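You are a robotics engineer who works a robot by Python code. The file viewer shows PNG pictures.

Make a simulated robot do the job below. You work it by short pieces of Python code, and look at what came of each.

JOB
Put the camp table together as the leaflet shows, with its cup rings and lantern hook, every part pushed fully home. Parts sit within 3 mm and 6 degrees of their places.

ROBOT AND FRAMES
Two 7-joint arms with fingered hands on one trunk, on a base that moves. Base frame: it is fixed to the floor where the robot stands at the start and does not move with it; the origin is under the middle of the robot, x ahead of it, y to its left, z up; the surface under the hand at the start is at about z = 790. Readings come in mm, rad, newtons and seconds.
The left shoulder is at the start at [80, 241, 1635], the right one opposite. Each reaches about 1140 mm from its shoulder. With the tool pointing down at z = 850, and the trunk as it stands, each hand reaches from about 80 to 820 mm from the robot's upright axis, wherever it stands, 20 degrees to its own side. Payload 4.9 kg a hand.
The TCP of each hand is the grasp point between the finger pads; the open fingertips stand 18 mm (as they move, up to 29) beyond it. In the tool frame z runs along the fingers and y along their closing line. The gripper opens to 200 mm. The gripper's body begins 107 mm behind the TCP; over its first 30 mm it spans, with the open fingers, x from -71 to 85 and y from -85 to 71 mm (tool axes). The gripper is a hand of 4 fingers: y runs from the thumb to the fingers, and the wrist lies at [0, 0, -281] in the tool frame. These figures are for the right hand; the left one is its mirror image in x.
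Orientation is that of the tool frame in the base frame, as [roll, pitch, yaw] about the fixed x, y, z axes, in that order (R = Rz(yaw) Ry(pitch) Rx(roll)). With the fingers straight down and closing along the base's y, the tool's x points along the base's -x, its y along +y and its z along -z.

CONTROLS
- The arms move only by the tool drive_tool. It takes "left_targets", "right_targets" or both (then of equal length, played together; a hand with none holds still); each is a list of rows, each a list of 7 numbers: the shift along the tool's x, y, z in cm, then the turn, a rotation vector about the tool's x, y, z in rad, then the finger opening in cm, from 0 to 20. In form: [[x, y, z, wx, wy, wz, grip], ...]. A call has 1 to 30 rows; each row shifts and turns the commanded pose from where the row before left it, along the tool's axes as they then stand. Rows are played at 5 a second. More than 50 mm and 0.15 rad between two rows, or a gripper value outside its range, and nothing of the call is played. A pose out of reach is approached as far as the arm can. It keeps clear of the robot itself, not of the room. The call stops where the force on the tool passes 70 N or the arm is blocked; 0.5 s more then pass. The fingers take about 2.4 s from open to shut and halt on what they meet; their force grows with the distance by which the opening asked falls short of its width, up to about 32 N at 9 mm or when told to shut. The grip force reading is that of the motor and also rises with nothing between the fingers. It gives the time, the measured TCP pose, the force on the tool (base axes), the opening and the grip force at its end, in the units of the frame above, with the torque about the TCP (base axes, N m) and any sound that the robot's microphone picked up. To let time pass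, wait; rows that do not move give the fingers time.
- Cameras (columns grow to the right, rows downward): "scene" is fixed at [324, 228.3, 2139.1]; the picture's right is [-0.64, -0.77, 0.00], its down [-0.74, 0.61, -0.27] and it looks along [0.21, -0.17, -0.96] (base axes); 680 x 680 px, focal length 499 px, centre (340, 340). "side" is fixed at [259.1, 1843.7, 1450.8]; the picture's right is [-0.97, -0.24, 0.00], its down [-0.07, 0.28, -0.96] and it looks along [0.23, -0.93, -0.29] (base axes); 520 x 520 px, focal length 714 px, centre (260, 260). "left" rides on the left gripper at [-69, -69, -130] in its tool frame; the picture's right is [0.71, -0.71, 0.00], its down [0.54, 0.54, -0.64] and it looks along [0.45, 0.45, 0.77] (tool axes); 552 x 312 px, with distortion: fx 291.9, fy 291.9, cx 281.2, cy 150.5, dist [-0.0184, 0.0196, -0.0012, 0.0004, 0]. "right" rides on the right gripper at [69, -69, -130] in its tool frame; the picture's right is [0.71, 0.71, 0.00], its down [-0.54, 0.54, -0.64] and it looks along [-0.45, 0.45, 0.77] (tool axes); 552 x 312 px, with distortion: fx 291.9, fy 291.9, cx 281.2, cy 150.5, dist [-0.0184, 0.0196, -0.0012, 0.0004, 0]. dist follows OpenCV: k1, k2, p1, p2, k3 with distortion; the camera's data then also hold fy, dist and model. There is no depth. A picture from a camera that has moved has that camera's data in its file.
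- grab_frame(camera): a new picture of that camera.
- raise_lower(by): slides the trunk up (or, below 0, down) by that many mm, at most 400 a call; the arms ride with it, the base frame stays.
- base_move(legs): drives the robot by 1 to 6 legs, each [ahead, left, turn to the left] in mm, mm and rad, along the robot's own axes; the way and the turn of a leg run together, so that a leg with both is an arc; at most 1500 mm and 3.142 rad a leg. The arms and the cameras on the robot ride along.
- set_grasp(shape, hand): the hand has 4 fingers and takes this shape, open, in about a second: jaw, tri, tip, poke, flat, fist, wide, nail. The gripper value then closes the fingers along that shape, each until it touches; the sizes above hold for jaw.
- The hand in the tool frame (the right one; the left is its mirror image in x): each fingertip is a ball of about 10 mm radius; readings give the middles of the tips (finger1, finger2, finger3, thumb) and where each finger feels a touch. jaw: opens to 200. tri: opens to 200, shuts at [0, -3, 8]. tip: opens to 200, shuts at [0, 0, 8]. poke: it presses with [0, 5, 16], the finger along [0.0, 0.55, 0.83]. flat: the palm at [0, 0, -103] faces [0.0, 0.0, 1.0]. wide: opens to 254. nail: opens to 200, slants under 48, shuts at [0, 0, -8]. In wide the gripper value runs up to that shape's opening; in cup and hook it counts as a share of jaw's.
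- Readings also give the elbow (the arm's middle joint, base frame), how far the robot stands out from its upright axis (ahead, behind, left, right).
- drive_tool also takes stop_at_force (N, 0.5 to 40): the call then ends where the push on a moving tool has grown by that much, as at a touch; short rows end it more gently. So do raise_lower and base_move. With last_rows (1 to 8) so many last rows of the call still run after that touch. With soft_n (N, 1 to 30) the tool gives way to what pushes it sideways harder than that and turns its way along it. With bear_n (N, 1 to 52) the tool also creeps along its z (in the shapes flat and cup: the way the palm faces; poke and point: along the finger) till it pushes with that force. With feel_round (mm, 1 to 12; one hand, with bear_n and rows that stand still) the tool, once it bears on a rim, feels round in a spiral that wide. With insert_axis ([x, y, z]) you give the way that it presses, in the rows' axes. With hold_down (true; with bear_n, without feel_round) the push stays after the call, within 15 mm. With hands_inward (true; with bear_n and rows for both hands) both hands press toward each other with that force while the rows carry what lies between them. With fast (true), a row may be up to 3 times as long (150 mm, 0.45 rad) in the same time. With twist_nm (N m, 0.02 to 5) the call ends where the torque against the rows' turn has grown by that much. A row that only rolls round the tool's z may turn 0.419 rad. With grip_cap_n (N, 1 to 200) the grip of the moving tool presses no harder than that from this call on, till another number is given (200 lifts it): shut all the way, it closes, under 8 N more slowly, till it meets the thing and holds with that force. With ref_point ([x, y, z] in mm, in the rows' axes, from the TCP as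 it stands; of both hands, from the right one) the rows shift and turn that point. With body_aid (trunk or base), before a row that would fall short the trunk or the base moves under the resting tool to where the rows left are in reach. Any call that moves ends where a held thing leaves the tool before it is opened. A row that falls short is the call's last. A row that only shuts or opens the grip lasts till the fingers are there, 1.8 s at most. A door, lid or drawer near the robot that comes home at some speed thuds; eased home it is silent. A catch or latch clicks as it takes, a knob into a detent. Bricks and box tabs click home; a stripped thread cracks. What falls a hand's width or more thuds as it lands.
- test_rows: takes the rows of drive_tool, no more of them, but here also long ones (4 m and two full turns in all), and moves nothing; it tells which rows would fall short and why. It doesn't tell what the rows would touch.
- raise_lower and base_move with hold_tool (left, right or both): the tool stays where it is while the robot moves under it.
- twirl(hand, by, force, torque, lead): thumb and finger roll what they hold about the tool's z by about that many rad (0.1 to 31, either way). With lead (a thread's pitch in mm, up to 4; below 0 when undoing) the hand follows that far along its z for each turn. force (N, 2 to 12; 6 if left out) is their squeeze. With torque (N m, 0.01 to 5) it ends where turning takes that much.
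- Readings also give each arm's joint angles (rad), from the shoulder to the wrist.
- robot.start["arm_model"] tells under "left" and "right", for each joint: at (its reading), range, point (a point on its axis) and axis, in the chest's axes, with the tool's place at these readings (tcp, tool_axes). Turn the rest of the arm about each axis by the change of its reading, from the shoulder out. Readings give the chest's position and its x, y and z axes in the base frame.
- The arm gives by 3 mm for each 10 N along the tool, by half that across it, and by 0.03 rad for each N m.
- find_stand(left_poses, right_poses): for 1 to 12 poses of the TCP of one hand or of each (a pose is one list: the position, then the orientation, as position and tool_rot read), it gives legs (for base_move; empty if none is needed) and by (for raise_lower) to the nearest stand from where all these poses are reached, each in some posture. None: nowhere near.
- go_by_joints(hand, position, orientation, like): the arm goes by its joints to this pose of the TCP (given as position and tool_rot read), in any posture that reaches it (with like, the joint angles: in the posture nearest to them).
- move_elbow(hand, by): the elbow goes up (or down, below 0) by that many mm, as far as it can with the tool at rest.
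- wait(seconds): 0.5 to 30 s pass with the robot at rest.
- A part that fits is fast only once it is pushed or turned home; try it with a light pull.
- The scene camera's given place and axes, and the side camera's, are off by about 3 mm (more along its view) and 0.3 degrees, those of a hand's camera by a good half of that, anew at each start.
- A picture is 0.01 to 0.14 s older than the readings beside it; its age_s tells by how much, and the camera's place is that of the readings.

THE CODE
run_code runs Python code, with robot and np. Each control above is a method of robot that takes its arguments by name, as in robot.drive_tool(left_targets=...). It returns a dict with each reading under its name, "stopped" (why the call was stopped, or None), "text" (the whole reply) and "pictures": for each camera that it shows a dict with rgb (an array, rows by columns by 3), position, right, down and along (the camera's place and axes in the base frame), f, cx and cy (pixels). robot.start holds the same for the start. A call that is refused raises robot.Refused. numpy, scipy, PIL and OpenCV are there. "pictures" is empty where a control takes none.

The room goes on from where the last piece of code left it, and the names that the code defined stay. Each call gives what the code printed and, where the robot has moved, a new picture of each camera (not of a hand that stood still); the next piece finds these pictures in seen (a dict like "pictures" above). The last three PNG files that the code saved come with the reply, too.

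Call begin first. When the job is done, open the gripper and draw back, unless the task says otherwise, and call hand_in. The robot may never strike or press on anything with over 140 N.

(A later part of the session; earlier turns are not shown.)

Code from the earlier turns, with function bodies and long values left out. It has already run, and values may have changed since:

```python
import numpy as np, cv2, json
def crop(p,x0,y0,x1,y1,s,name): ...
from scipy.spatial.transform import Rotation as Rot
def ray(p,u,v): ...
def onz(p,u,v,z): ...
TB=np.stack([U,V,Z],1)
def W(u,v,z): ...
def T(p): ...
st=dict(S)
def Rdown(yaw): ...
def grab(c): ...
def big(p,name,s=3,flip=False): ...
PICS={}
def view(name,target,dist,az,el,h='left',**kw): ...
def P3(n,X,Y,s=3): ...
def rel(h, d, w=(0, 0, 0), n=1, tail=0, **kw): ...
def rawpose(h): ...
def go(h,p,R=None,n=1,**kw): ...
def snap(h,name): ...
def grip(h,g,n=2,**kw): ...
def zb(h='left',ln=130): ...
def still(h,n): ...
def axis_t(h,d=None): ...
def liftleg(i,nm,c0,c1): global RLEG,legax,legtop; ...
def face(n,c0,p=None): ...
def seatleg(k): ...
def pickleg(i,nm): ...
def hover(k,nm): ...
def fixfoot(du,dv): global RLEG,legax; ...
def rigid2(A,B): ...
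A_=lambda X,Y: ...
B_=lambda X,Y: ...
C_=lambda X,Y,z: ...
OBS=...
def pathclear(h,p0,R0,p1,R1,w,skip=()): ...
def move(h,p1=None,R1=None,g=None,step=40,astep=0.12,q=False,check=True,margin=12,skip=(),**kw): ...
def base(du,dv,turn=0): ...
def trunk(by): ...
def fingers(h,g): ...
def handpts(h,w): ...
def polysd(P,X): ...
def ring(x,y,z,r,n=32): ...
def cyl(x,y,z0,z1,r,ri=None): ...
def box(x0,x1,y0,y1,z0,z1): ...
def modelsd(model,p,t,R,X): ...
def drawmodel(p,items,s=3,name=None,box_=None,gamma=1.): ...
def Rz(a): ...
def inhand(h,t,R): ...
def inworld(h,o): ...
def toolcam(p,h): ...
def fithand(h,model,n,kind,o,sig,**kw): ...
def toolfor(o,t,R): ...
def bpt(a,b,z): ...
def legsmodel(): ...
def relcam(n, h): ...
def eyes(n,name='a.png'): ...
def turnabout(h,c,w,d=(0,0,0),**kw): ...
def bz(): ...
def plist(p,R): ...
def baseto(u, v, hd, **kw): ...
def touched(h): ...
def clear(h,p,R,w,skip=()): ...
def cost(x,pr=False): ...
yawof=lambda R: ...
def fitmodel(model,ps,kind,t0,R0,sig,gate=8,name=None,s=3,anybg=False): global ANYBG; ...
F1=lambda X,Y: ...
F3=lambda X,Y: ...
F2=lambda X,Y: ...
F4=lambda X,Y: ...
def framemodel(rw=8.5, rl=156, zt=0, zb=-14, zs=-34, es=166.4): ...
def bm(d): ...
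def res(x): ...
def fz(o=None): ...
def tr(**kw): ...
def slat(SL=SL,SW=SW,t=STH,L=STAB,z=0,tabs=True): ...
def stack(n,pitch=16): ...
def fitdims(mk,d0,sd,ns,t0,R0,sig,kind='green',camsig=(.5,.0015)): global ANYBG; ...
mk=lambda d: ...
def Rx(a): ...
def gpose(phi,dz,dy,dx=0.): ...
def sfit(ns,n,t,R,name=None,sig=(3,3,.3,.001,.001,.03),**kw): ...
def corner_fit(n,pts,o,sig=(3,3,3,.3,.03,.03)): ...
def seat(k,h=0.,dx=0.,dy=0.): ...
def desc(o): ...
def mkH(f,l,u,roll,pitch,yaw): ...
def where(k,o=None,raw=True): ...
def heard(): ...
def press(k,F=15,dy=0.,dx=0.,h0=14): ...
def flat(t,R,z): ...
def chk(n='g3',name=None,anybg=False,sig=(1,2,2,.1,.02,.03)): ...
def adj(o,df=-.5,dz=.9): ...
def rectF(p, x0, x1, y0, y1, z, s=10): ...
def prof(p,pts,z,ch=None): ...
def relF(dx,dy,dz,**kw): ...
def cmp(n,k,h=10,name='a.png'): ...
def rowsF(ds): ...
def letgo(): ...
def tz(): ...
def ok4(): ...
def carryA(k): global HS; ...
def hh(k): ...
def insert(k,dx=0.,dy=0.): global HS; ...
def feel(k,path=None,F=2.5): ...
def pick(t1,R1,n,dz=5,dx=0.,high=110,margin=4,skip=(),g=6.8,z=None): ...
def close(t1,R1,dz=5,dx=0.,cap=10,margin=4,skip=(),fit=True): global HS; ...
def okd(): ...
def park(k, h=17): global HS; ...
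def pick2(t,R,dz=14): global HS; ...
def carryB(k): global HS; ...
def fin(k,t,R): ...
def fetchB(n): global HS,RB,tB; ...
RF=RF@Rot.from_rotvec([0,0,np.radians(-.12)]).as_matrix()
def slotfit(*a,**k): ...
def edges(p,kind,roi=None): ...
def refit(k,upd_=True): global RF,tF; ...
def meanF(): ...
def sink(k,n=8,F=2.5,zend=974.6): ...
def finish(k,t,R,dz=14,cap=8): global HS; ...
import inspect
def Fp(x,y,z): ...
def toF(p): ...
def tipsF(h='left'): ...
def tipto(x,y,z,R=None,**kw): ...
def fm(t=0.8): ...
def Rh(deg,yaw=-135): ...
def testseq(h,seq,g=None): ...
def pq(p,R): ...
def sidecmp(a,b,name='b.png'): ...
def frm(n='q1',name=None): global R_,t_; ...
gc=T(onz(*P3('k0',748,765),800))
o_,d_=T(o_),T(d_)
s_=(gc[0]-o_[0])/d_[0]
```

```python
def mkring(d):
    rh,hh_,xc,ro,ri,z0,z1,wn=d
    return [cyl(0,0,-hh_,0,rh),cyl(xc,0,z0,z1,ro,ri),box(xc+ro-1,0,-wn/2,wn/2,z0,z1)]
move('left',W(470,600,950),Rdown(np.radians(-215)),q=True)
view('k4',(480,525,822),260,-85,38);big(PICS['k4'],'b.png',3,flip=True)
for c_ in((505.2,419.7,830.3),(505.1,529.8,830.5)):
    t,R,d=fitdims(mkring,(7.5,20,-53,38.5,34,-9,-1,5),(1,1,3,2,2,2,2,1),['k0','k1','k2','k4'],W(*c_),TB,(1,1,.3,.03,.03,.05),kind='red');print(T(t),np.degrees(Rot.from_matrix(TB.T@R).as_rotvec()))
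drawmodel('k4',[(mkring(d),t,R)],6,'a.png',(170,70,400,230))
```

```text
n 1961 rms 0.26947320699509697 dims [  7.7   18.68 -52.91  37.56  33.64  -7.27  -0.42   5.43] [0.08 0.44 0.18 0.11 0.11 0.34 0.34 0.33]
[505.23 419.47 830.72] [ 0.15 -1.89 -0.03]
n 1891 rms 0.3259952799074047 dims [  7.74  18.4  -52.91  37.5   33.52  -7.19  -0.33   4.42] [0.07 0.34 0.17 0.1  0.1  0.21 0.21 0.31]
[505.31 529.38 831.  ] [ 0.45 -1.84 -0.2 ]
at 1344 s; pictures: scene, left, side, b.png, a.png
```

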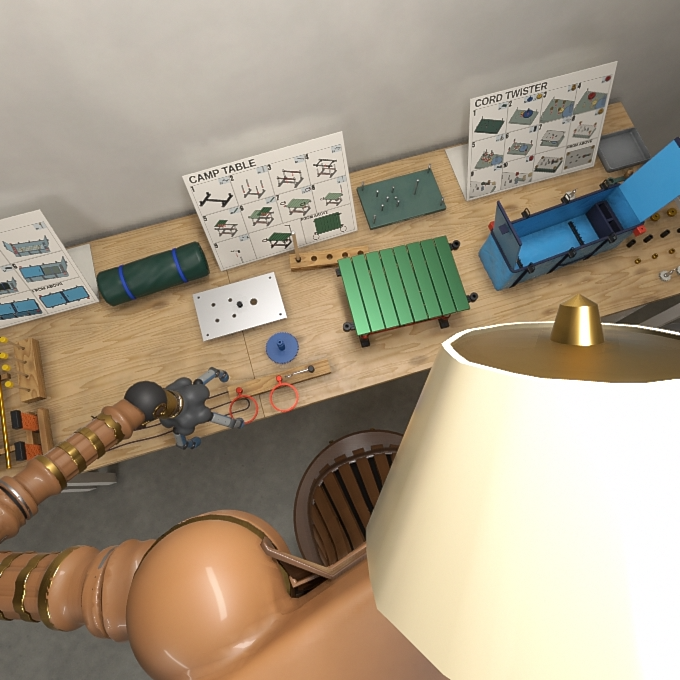

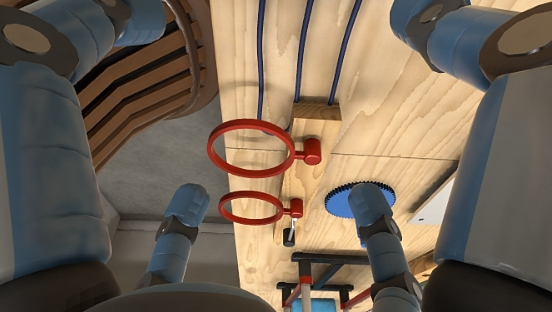

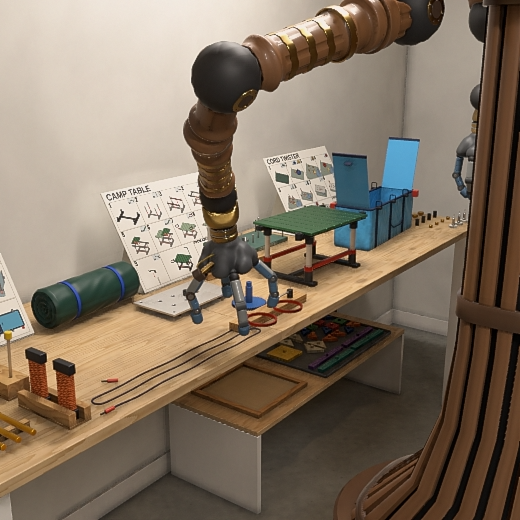

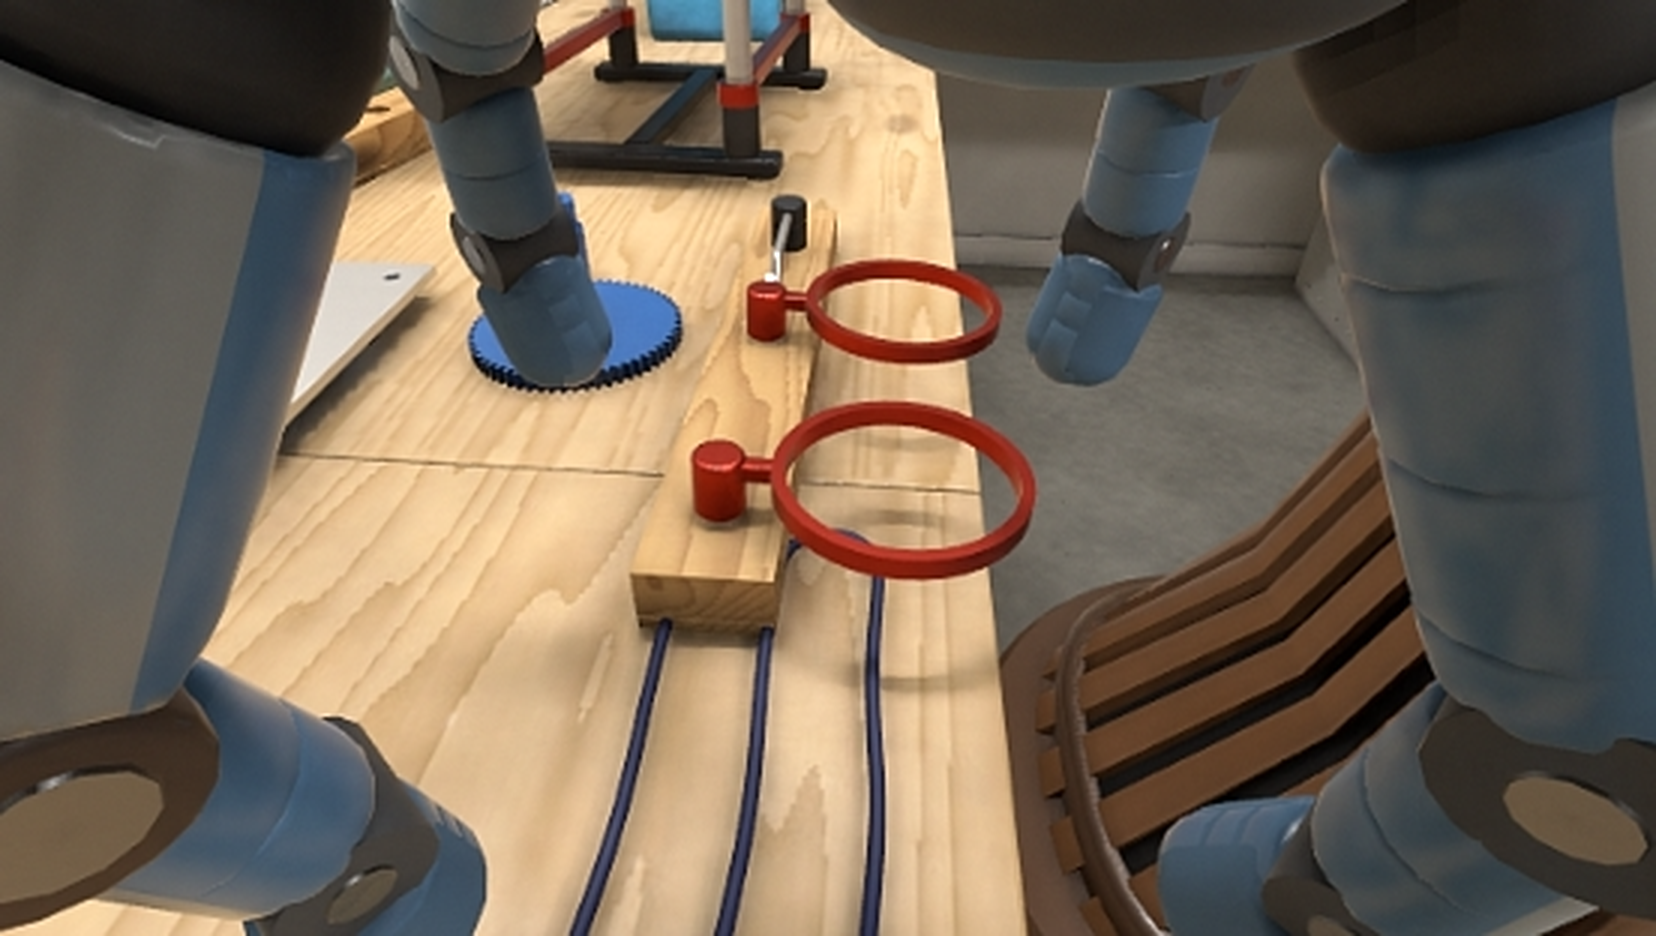

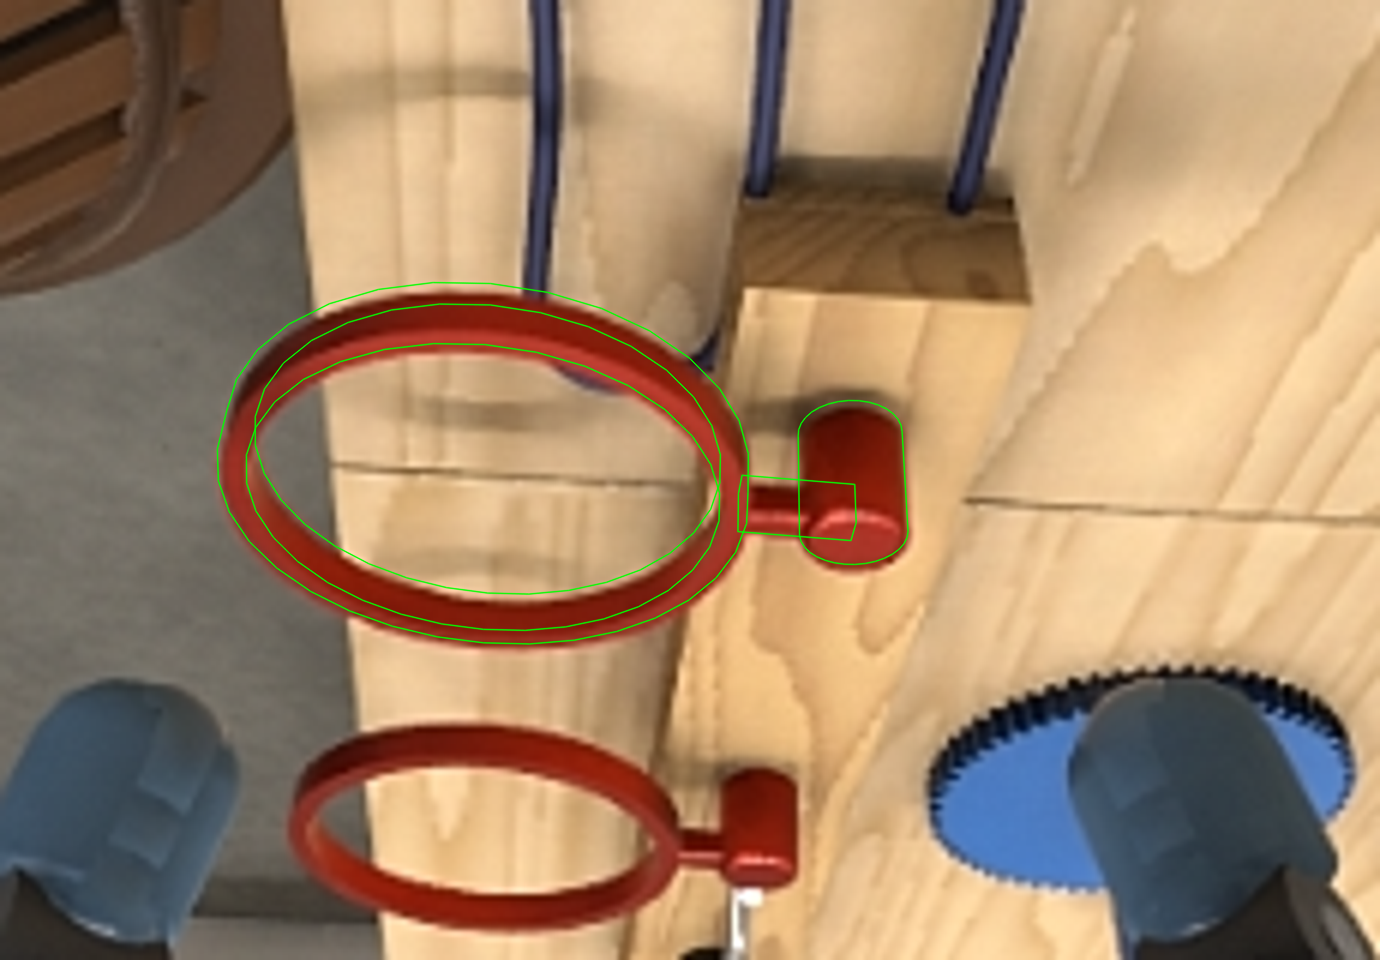

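```python
RD=np.array([7.7,18.6,-52.9,37.5,33.6,-7.2,-.4,4.8]);RING=mkring(RD)
tL,RLr=t,R
# ring pose in the tool frame for the planned grip
def ringgrip(off=0.):
    Rst=TB.T@Rdown(np.radians(-135+off));p=np.array([-52.9,0,-3.8+8]);return (-Rst.T@p,Rst.T)
GO=ringgrip(0)
p,R=toolfor(GO,tL,RLr);print(T(p))
move('left',W(440,560,960),q=True)
move('left',p+[0,0,70],R,q=True)
fingers('left',9.2)
go('left',p+[0,0,25],R,skip=('holder',))
snap('left','g0');t,R2=fitmodel(RING,[PICS['g0']],'red',tL,RLr,(1.5,1.5,1,.01,.01,.02),name='a.png');print(T(t),np.degrees(Rot.from_matrix(TB.T@R2).as_rotvec()))
```

```text
[452.3  529.53 833.49]
left t 1351.7 uvz [452.59 531.29 858.4 ] est [452.35 529.91 858.48] zax [0.032, 0.008, -0.999] yaw -135.2 F [ 0.04 -0.09 -0.8 ] M [-0.    0.01 -0.01] w 91.5 gf 0.0  
fit n 679 rms 0.31 d [-0.15 -1.39  0.19] deg [-0.04  0.1  -0.06] sd [0.13 0.13 0.17 0.24 0.21 0.15]
[505.14 527.99 831.17] [ 0.41 -1.74 -0.26]
at 1352 s; pictures: scene, left, side, a.png
```

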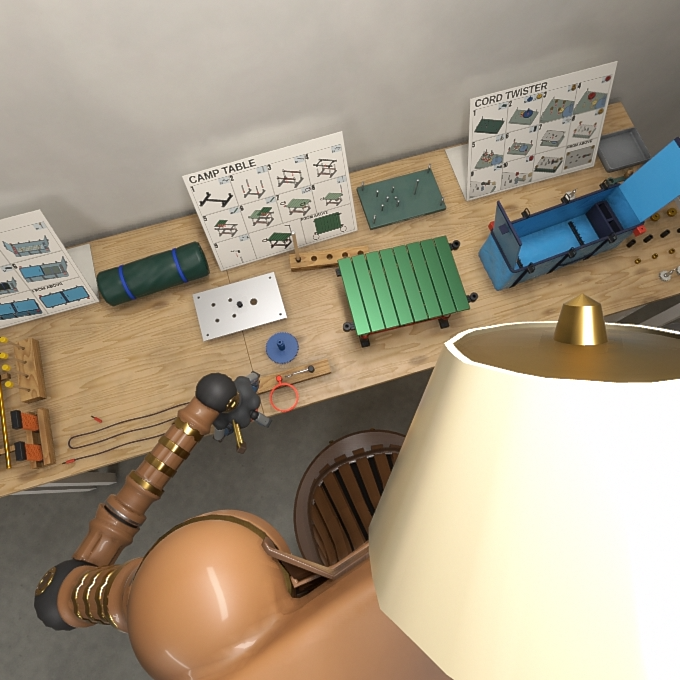

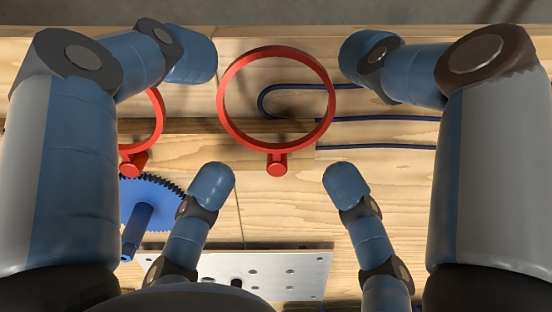

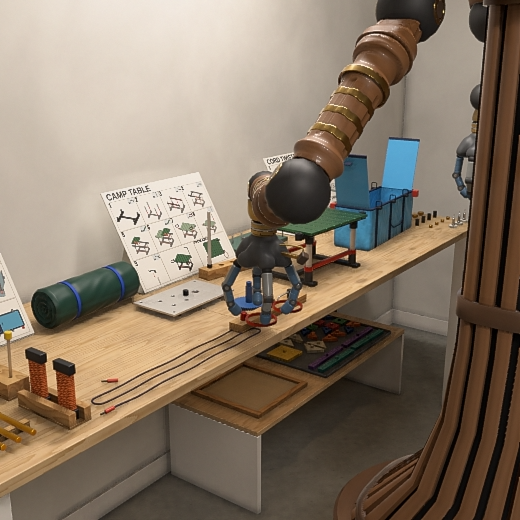

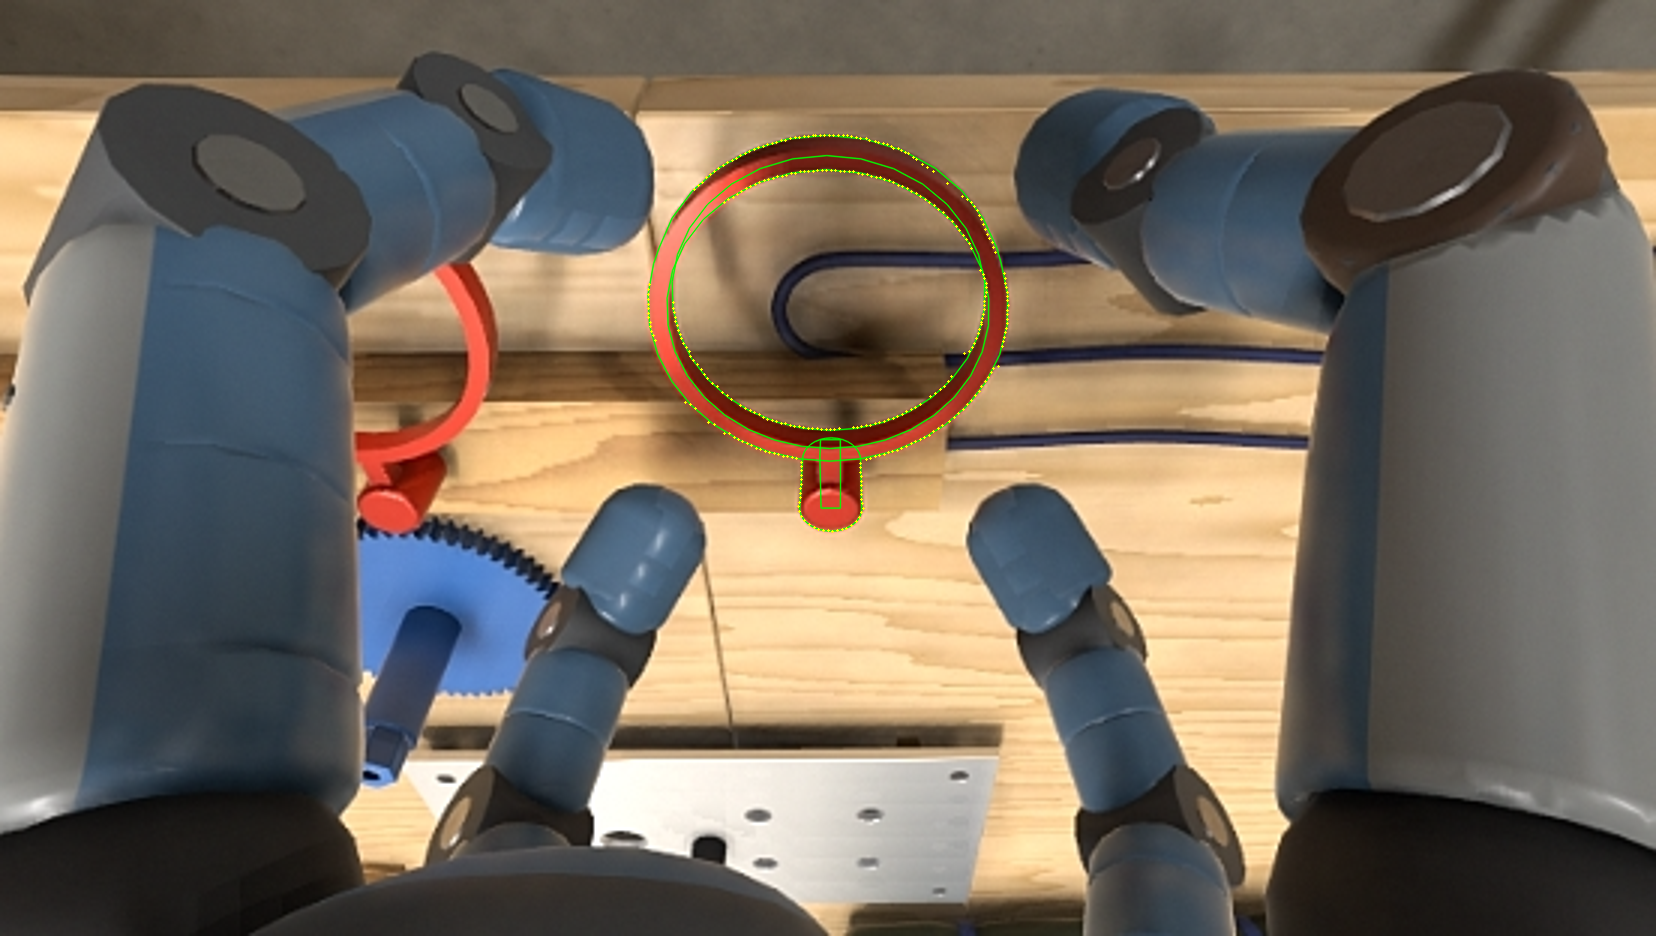

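```python
o=fithand('left',RING,'g0','red',inhand('left',t,R2),(1.5,1.5,1,.01,.01,.02))
tw,Rw=inworld('left',o);p,R=toolfor(GO,tw,Rw);print(T(tw),T(p))
go('left',p+[0,0,8],R,skip=('holder',),step=5,stop_at_force=3,n=0)
r=go('left',p,R,skip=('holder',),step=2,stop_at_force=2,n=0);assert not r['stopped']
snap('left','g1');o=fithand('left',RING,'g1','red',GO,(1.5,1.5,1.5,.01,.01,.02))
def dO(o,G): return np.round(G[1].T@(o[0]-G[0]),2),np.round(np.degrees(Rot.from_matrix(G[1].T@o[1]).as_rotvec()),2)
print(dO(o,GO),touched('left'))
```

```text
fit n 679 rms 0.31 d [ 1.07  0.16 -0.12] deg [-0.01 -0.    0.06] sd [0.13 0.13 0.16 0.24 0.21 0.15]
[506.22 528.15 831.09] [453.21 528.3  833.68]
left t 1353.0 uvz [454.33 529.2  840.8 ] est [453.42 528.47 841.52] zax [0.03, 0.007, -1.0] yaw -135.2 F [-0.98  0.02  0.2 ] M [ 0.   -0.01 -0.03] w 91.5 gf 0.1  
left t 1354.2 uvz [453.47 528.41 832.9 ] est [453.25 528.32 833.55] zax [0.03, 0.007, -1.0] yaw -135.2 F [-0.23  0.55 -0.3 ] M [0.04 0.04 0.02] w 91.5 gf 0.0  
fit n 782 rms 0.29 d [-0.61  1.06  1.15] deg [-0.03  0.05  0.  ] sd [0.11 0.11 0.12 0.18 0.15 0.13]
(array([-0.61,  1.06,  1.15]), array([-0.03,  0.05,  0.  ])) []
at 1354 s; pictures: scene, left, side
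```

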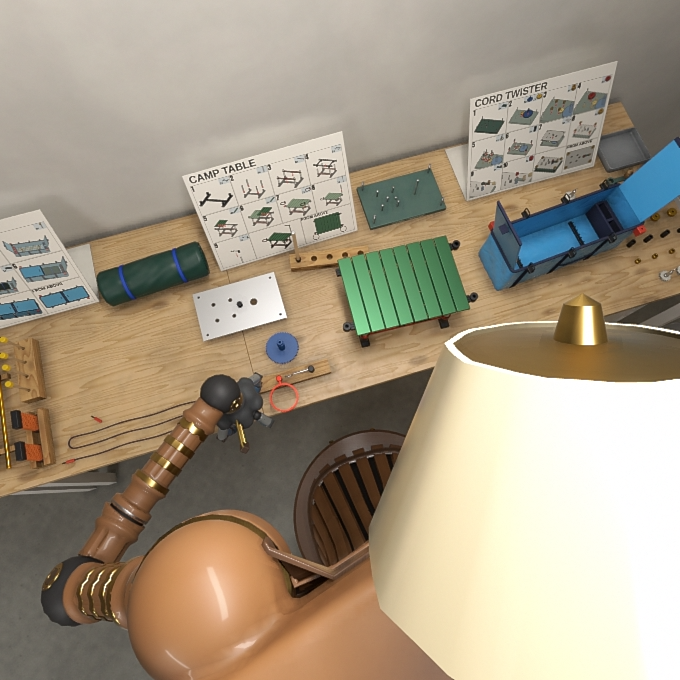

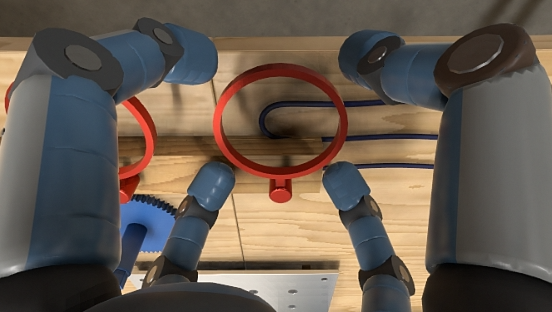

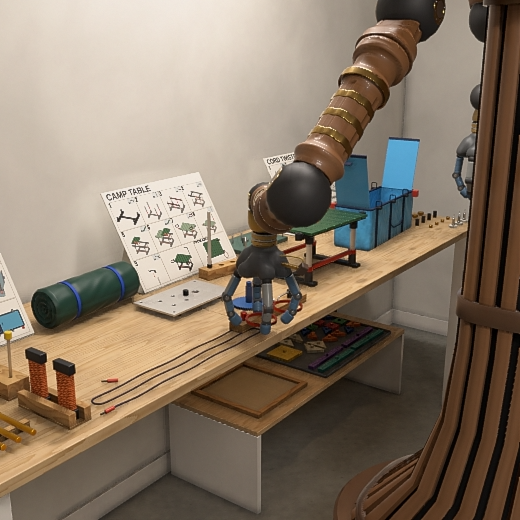

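```python
rel('left',(-.5,.9,.6),n=2)
fingers('left',8.2)
grip('left',0,3,grip_cap_n=10)
print(fm(),touched('left'))
snap('left','g1');o=fithand('left',RING,'g1','red',GO,(1.5,1.5,1.5,.02,.02,.03),name='a.png');print(dO(o,GO))
```

```text
left t 1357.5 uvz [452.25 528.99 833.9 ] est [452.69 529.17 834.14] zax [0.03, 0.007, -1.0] yaw -135.2 F [-0.06  0.41  0.2 ] M [-0.04  0.01 -0.01] w 71.8 gf 10.4  
     > left_mean force: [0.18, -0.03, 0.0]
     > left_touch: [[-36.2, 1.9, 7.4], [-0.5, 35.3, 7.3], [36.9, -1.3, 8.7], [0.6, -37.0, 6.8]]
     tips [[-43.4, 0.1, 7.5], [0.1, 43.5, 8.1], [44.2, -0.1, 7.7], [0.6, -45.1, 7.0]]
[ 0.15 -0.23 -0.18] ['left_touch: [[-36.1, 1.3, 6.4], [-0.5, 36.0, 8.2], [36.2, -1.0, 7.0], [1.7, -36.9, 6.4]]']
fit n 684 rms 0.30 d [0.05 0.46 1.08] deg [-0.39  0.2  -0.57] sd [0.12 0.12 0.14 0.21 0.17 0.13]
(array([0.05, 0.46, 1.08]), array([-0.39,  0.2 , -0.57]))
at 1358 s; pictures: scene, left, side, a.png
```

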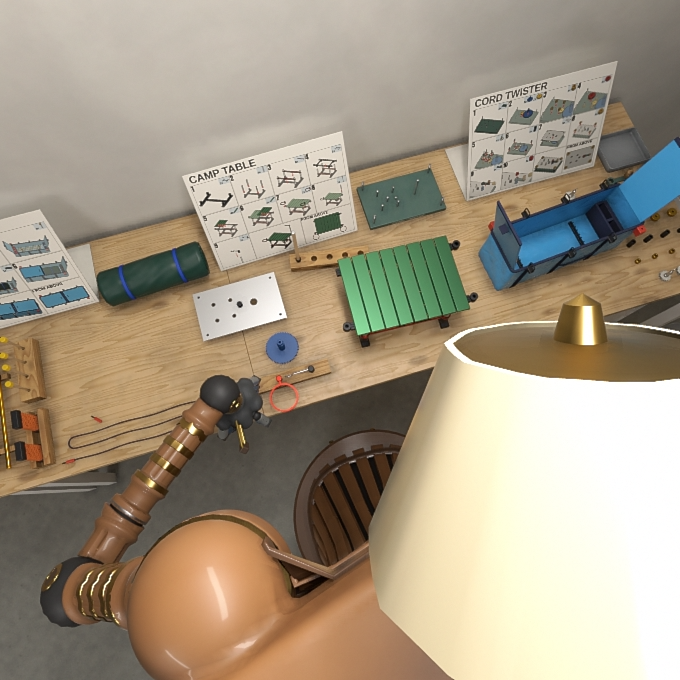

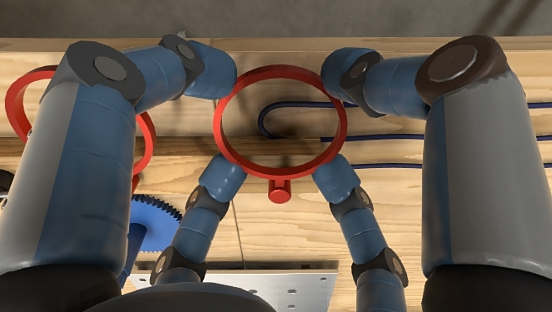

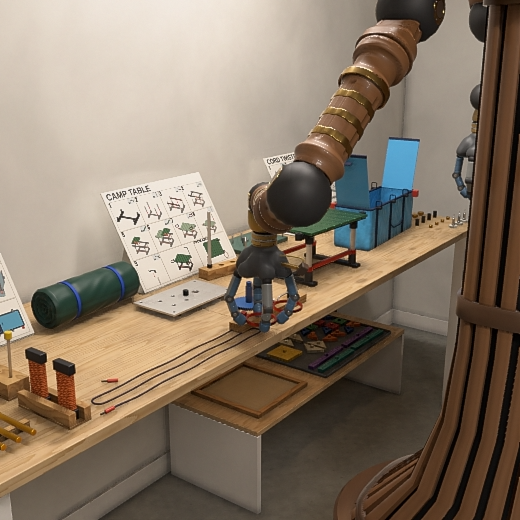

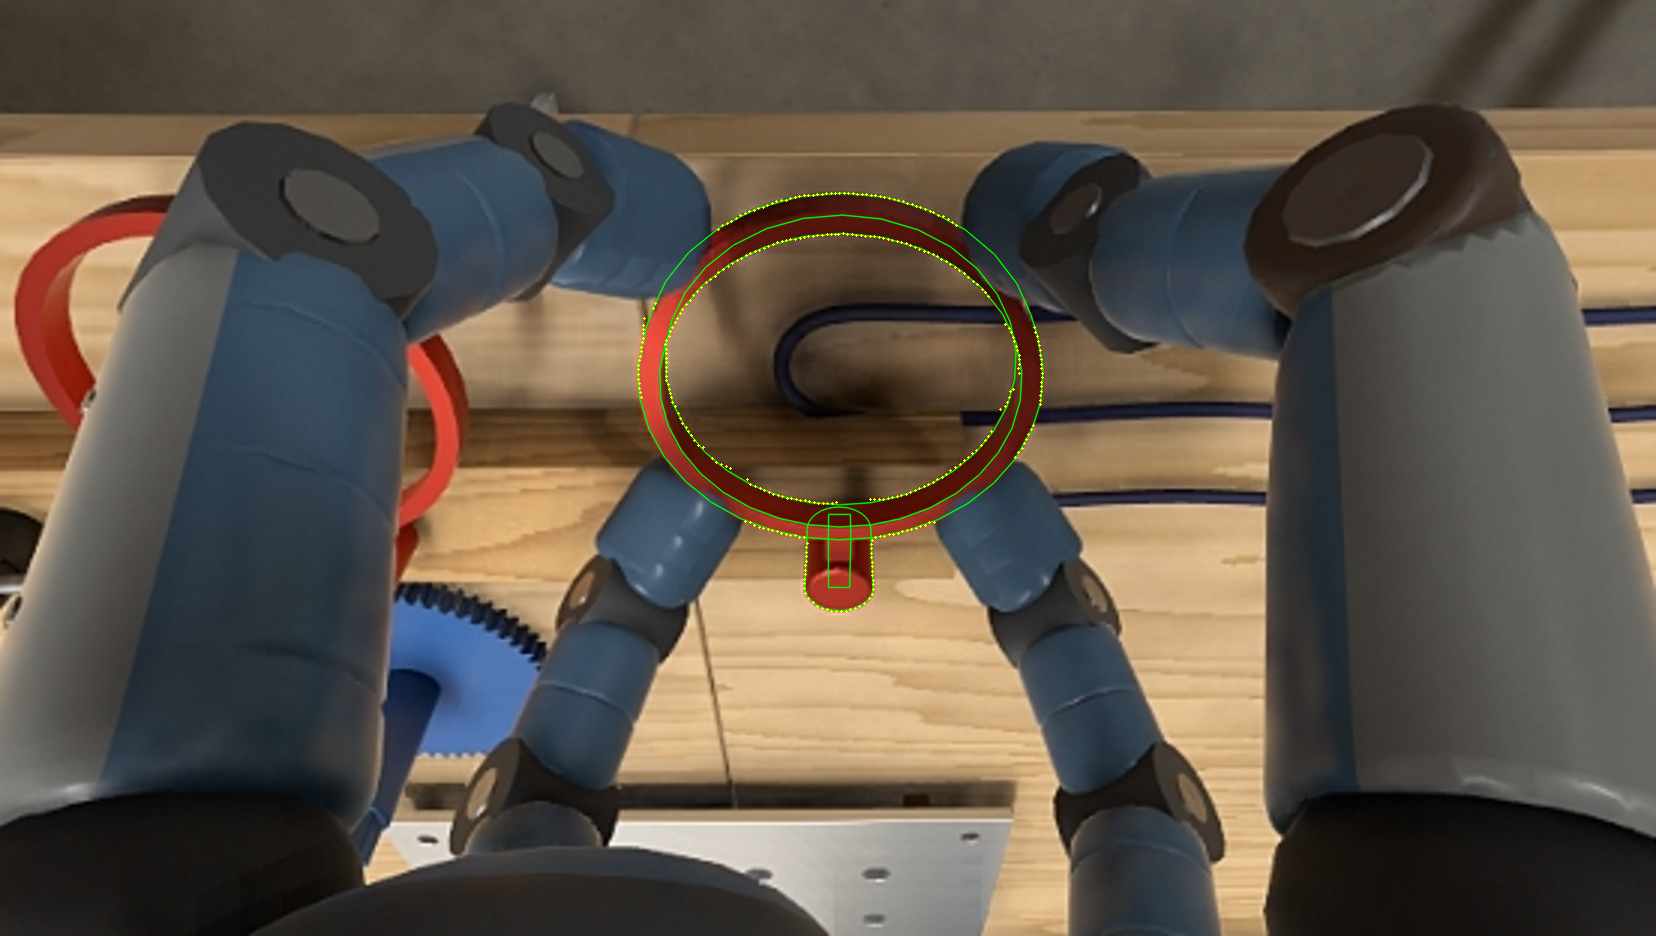

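```python
for i in range(5):
    r=rel('left',(0,0,4),n=3,stop_at_force=3);print(i,T(rawpose('left')[0]),T(st['left_ft_force']),T(st['left_torque']),r['stopped'],heard())
    if r['stopped']: break
else:
    rel('left',(0,0,25),n=3)
snap('left','g2');o=fithand('left',RING,'g2','red',o,(1.5,1.5,1.5,.02,.02,.03));print(dO(o,GO));big(PICS['g2'],'a.png',3,flip=True)
S1=grab('side');crop(S1,200,260,330,350,8,'b.png')
```

```text
0 [451.37 528.51 837.8 ] [0.28 0.88 0.  ] [-0.02 -0.01 -0.01] None []
1 [452.77 528.01 839.5 ] [-0.68  0.58 -0.6 ] [ 0.01  0.04 -0.01] None []
2 [451.34 529.36 845.7 ] [ 1.51  0.52 -0.2 ] [-0.    0.01  0.02] None []
3 [452.25 528.22 849.8 ] [-0.42  0.48  0.2 ] [-0.03 -0.    0.  ] None []
4 [450.73 527.7  852.7 ] [ 0.15  0.93 -0.3 ] [-0.01 -0.02  0.  ] None []
fit n 681 rms 0.24 d [-0.19 -0.47 -0.04] deg [ 0.45 -0.21 -0.25] sd [0.12 0.12 0.13 0.2  0.17 0.13]
(array([-0.15, -0.01,  1.05]), array([ 0.06, -0.02, -0.82]))
at 1364 s; pictures: scene, left, side, a.png, b.png
```

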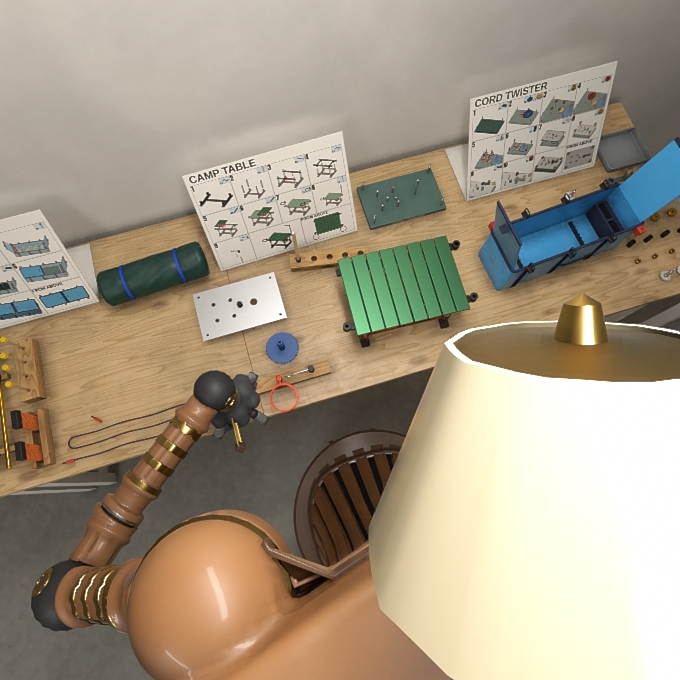

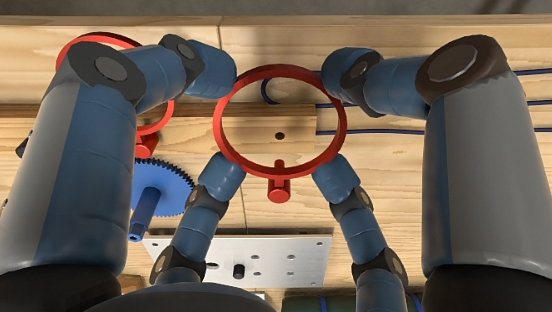

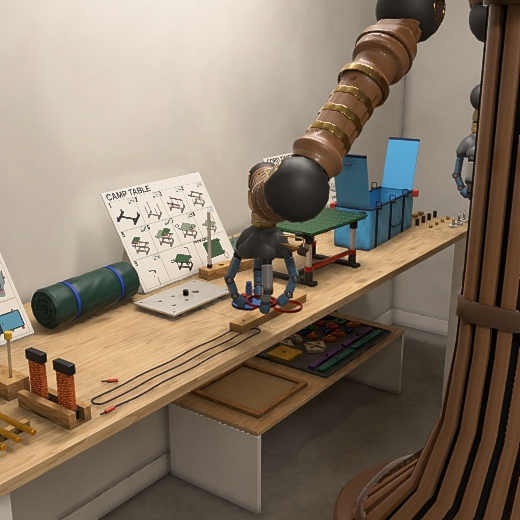

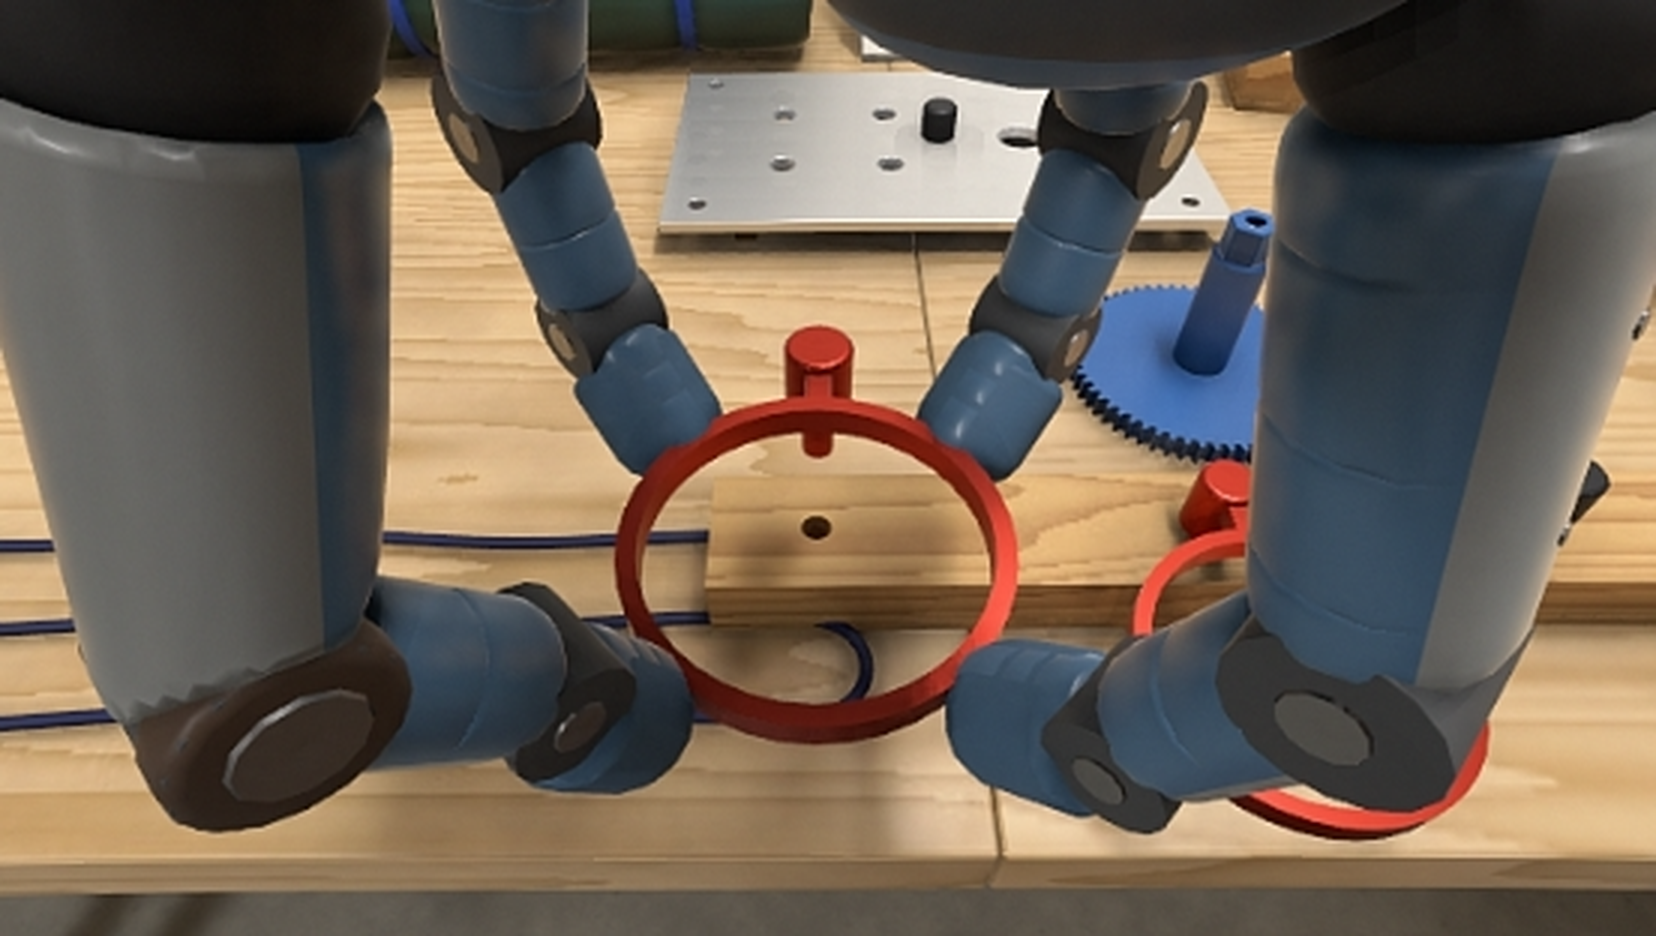

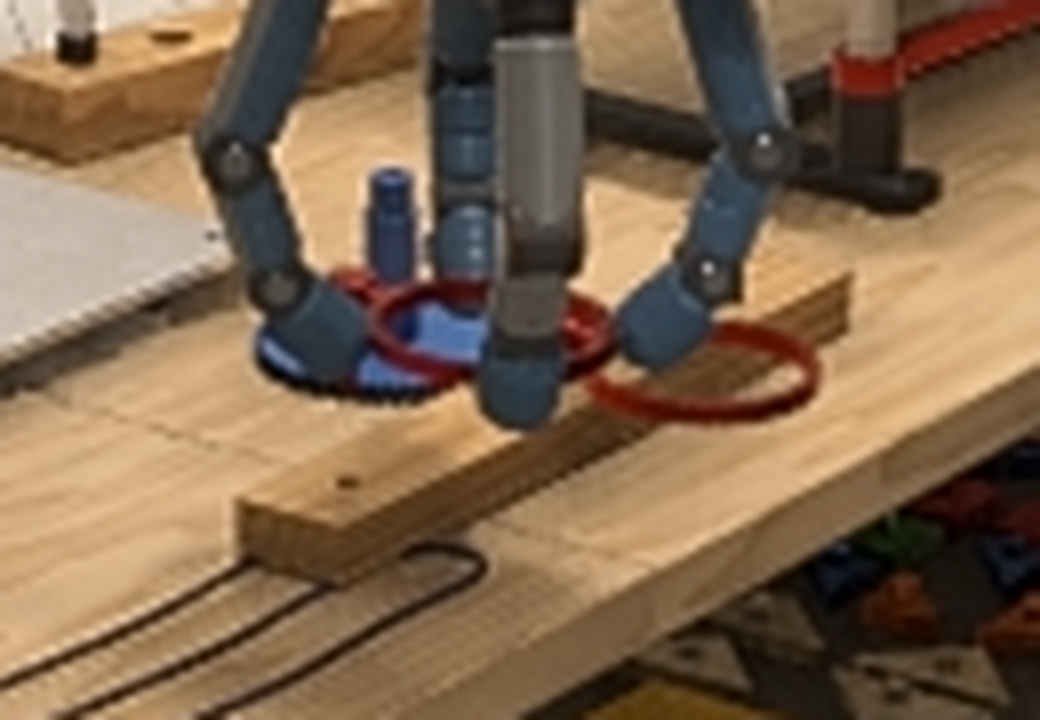

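```python
PICS['g2t']=toolcam(PICS['g2'],'left')
mk2=lambda d:RING+[cyl(0,0,d[1],-18,d[0])]
_,_,dp=fitdims(mk2,(3.4,-35),(.5,4),['g2t'],o[0],o[1],(.05,.05,.05,.001,.001,.001),kind='red',camsig=(.01,.0001))
_,_,dp=fitdims(mk2,dp,(.5,4),['g2t'],o[0],o[1],(.05,.05,.05,.001,.001,.001),kind='red',camsig=(.01,.0001))
RING2=mk2(dp);drawmodel('g2t',[(RING2,*o)],10,'a.png',(240,140,320,215))
HR=o
rel('left',(0,0,130),n=4)
SK_L=np.array([-75,166.2,6.7])
def ringat(sk,h,dx=0.,dy=0.): return Fp(sk[0]+dx,sk[1]+dy,sk[2]+18.6+h),RF
p,R=toolfor(HR,*ringat(SK_L,45));print(T(p))
go('left',p,R)
snap('left','g3');big(PICS['g3'],'b.png',3,flip=True)
```

```text
n 708 rms 0.23490834672875532 dims [  3.79 -33.11] [0.2  0.47]
n 708 rms 0.23470834264843268 dims [  3.83 -33.04] [0.19 0.45]
[ 501.48  216.07 1021.26]
left t 1369.1 uvz [ 499.73  216.84 1019.8 ] est [ 501.06  216.21 1020.93] zax [-0.001, -0.001, -1.0] yaw -137.0 F [0.28 0.12 0.4 ] M [-0.   -0.02  0.02] w 71.1 gf 10.3  
     > left_touch: [[-36.2, 0.8, 7.3], [-1.2, 35.4, 8.2], [37.7, -1.4, 7.0], [0.5, -38.3, 6.7]]
at 1369 s; pictures: scene, left, side, a.png, b.png
```

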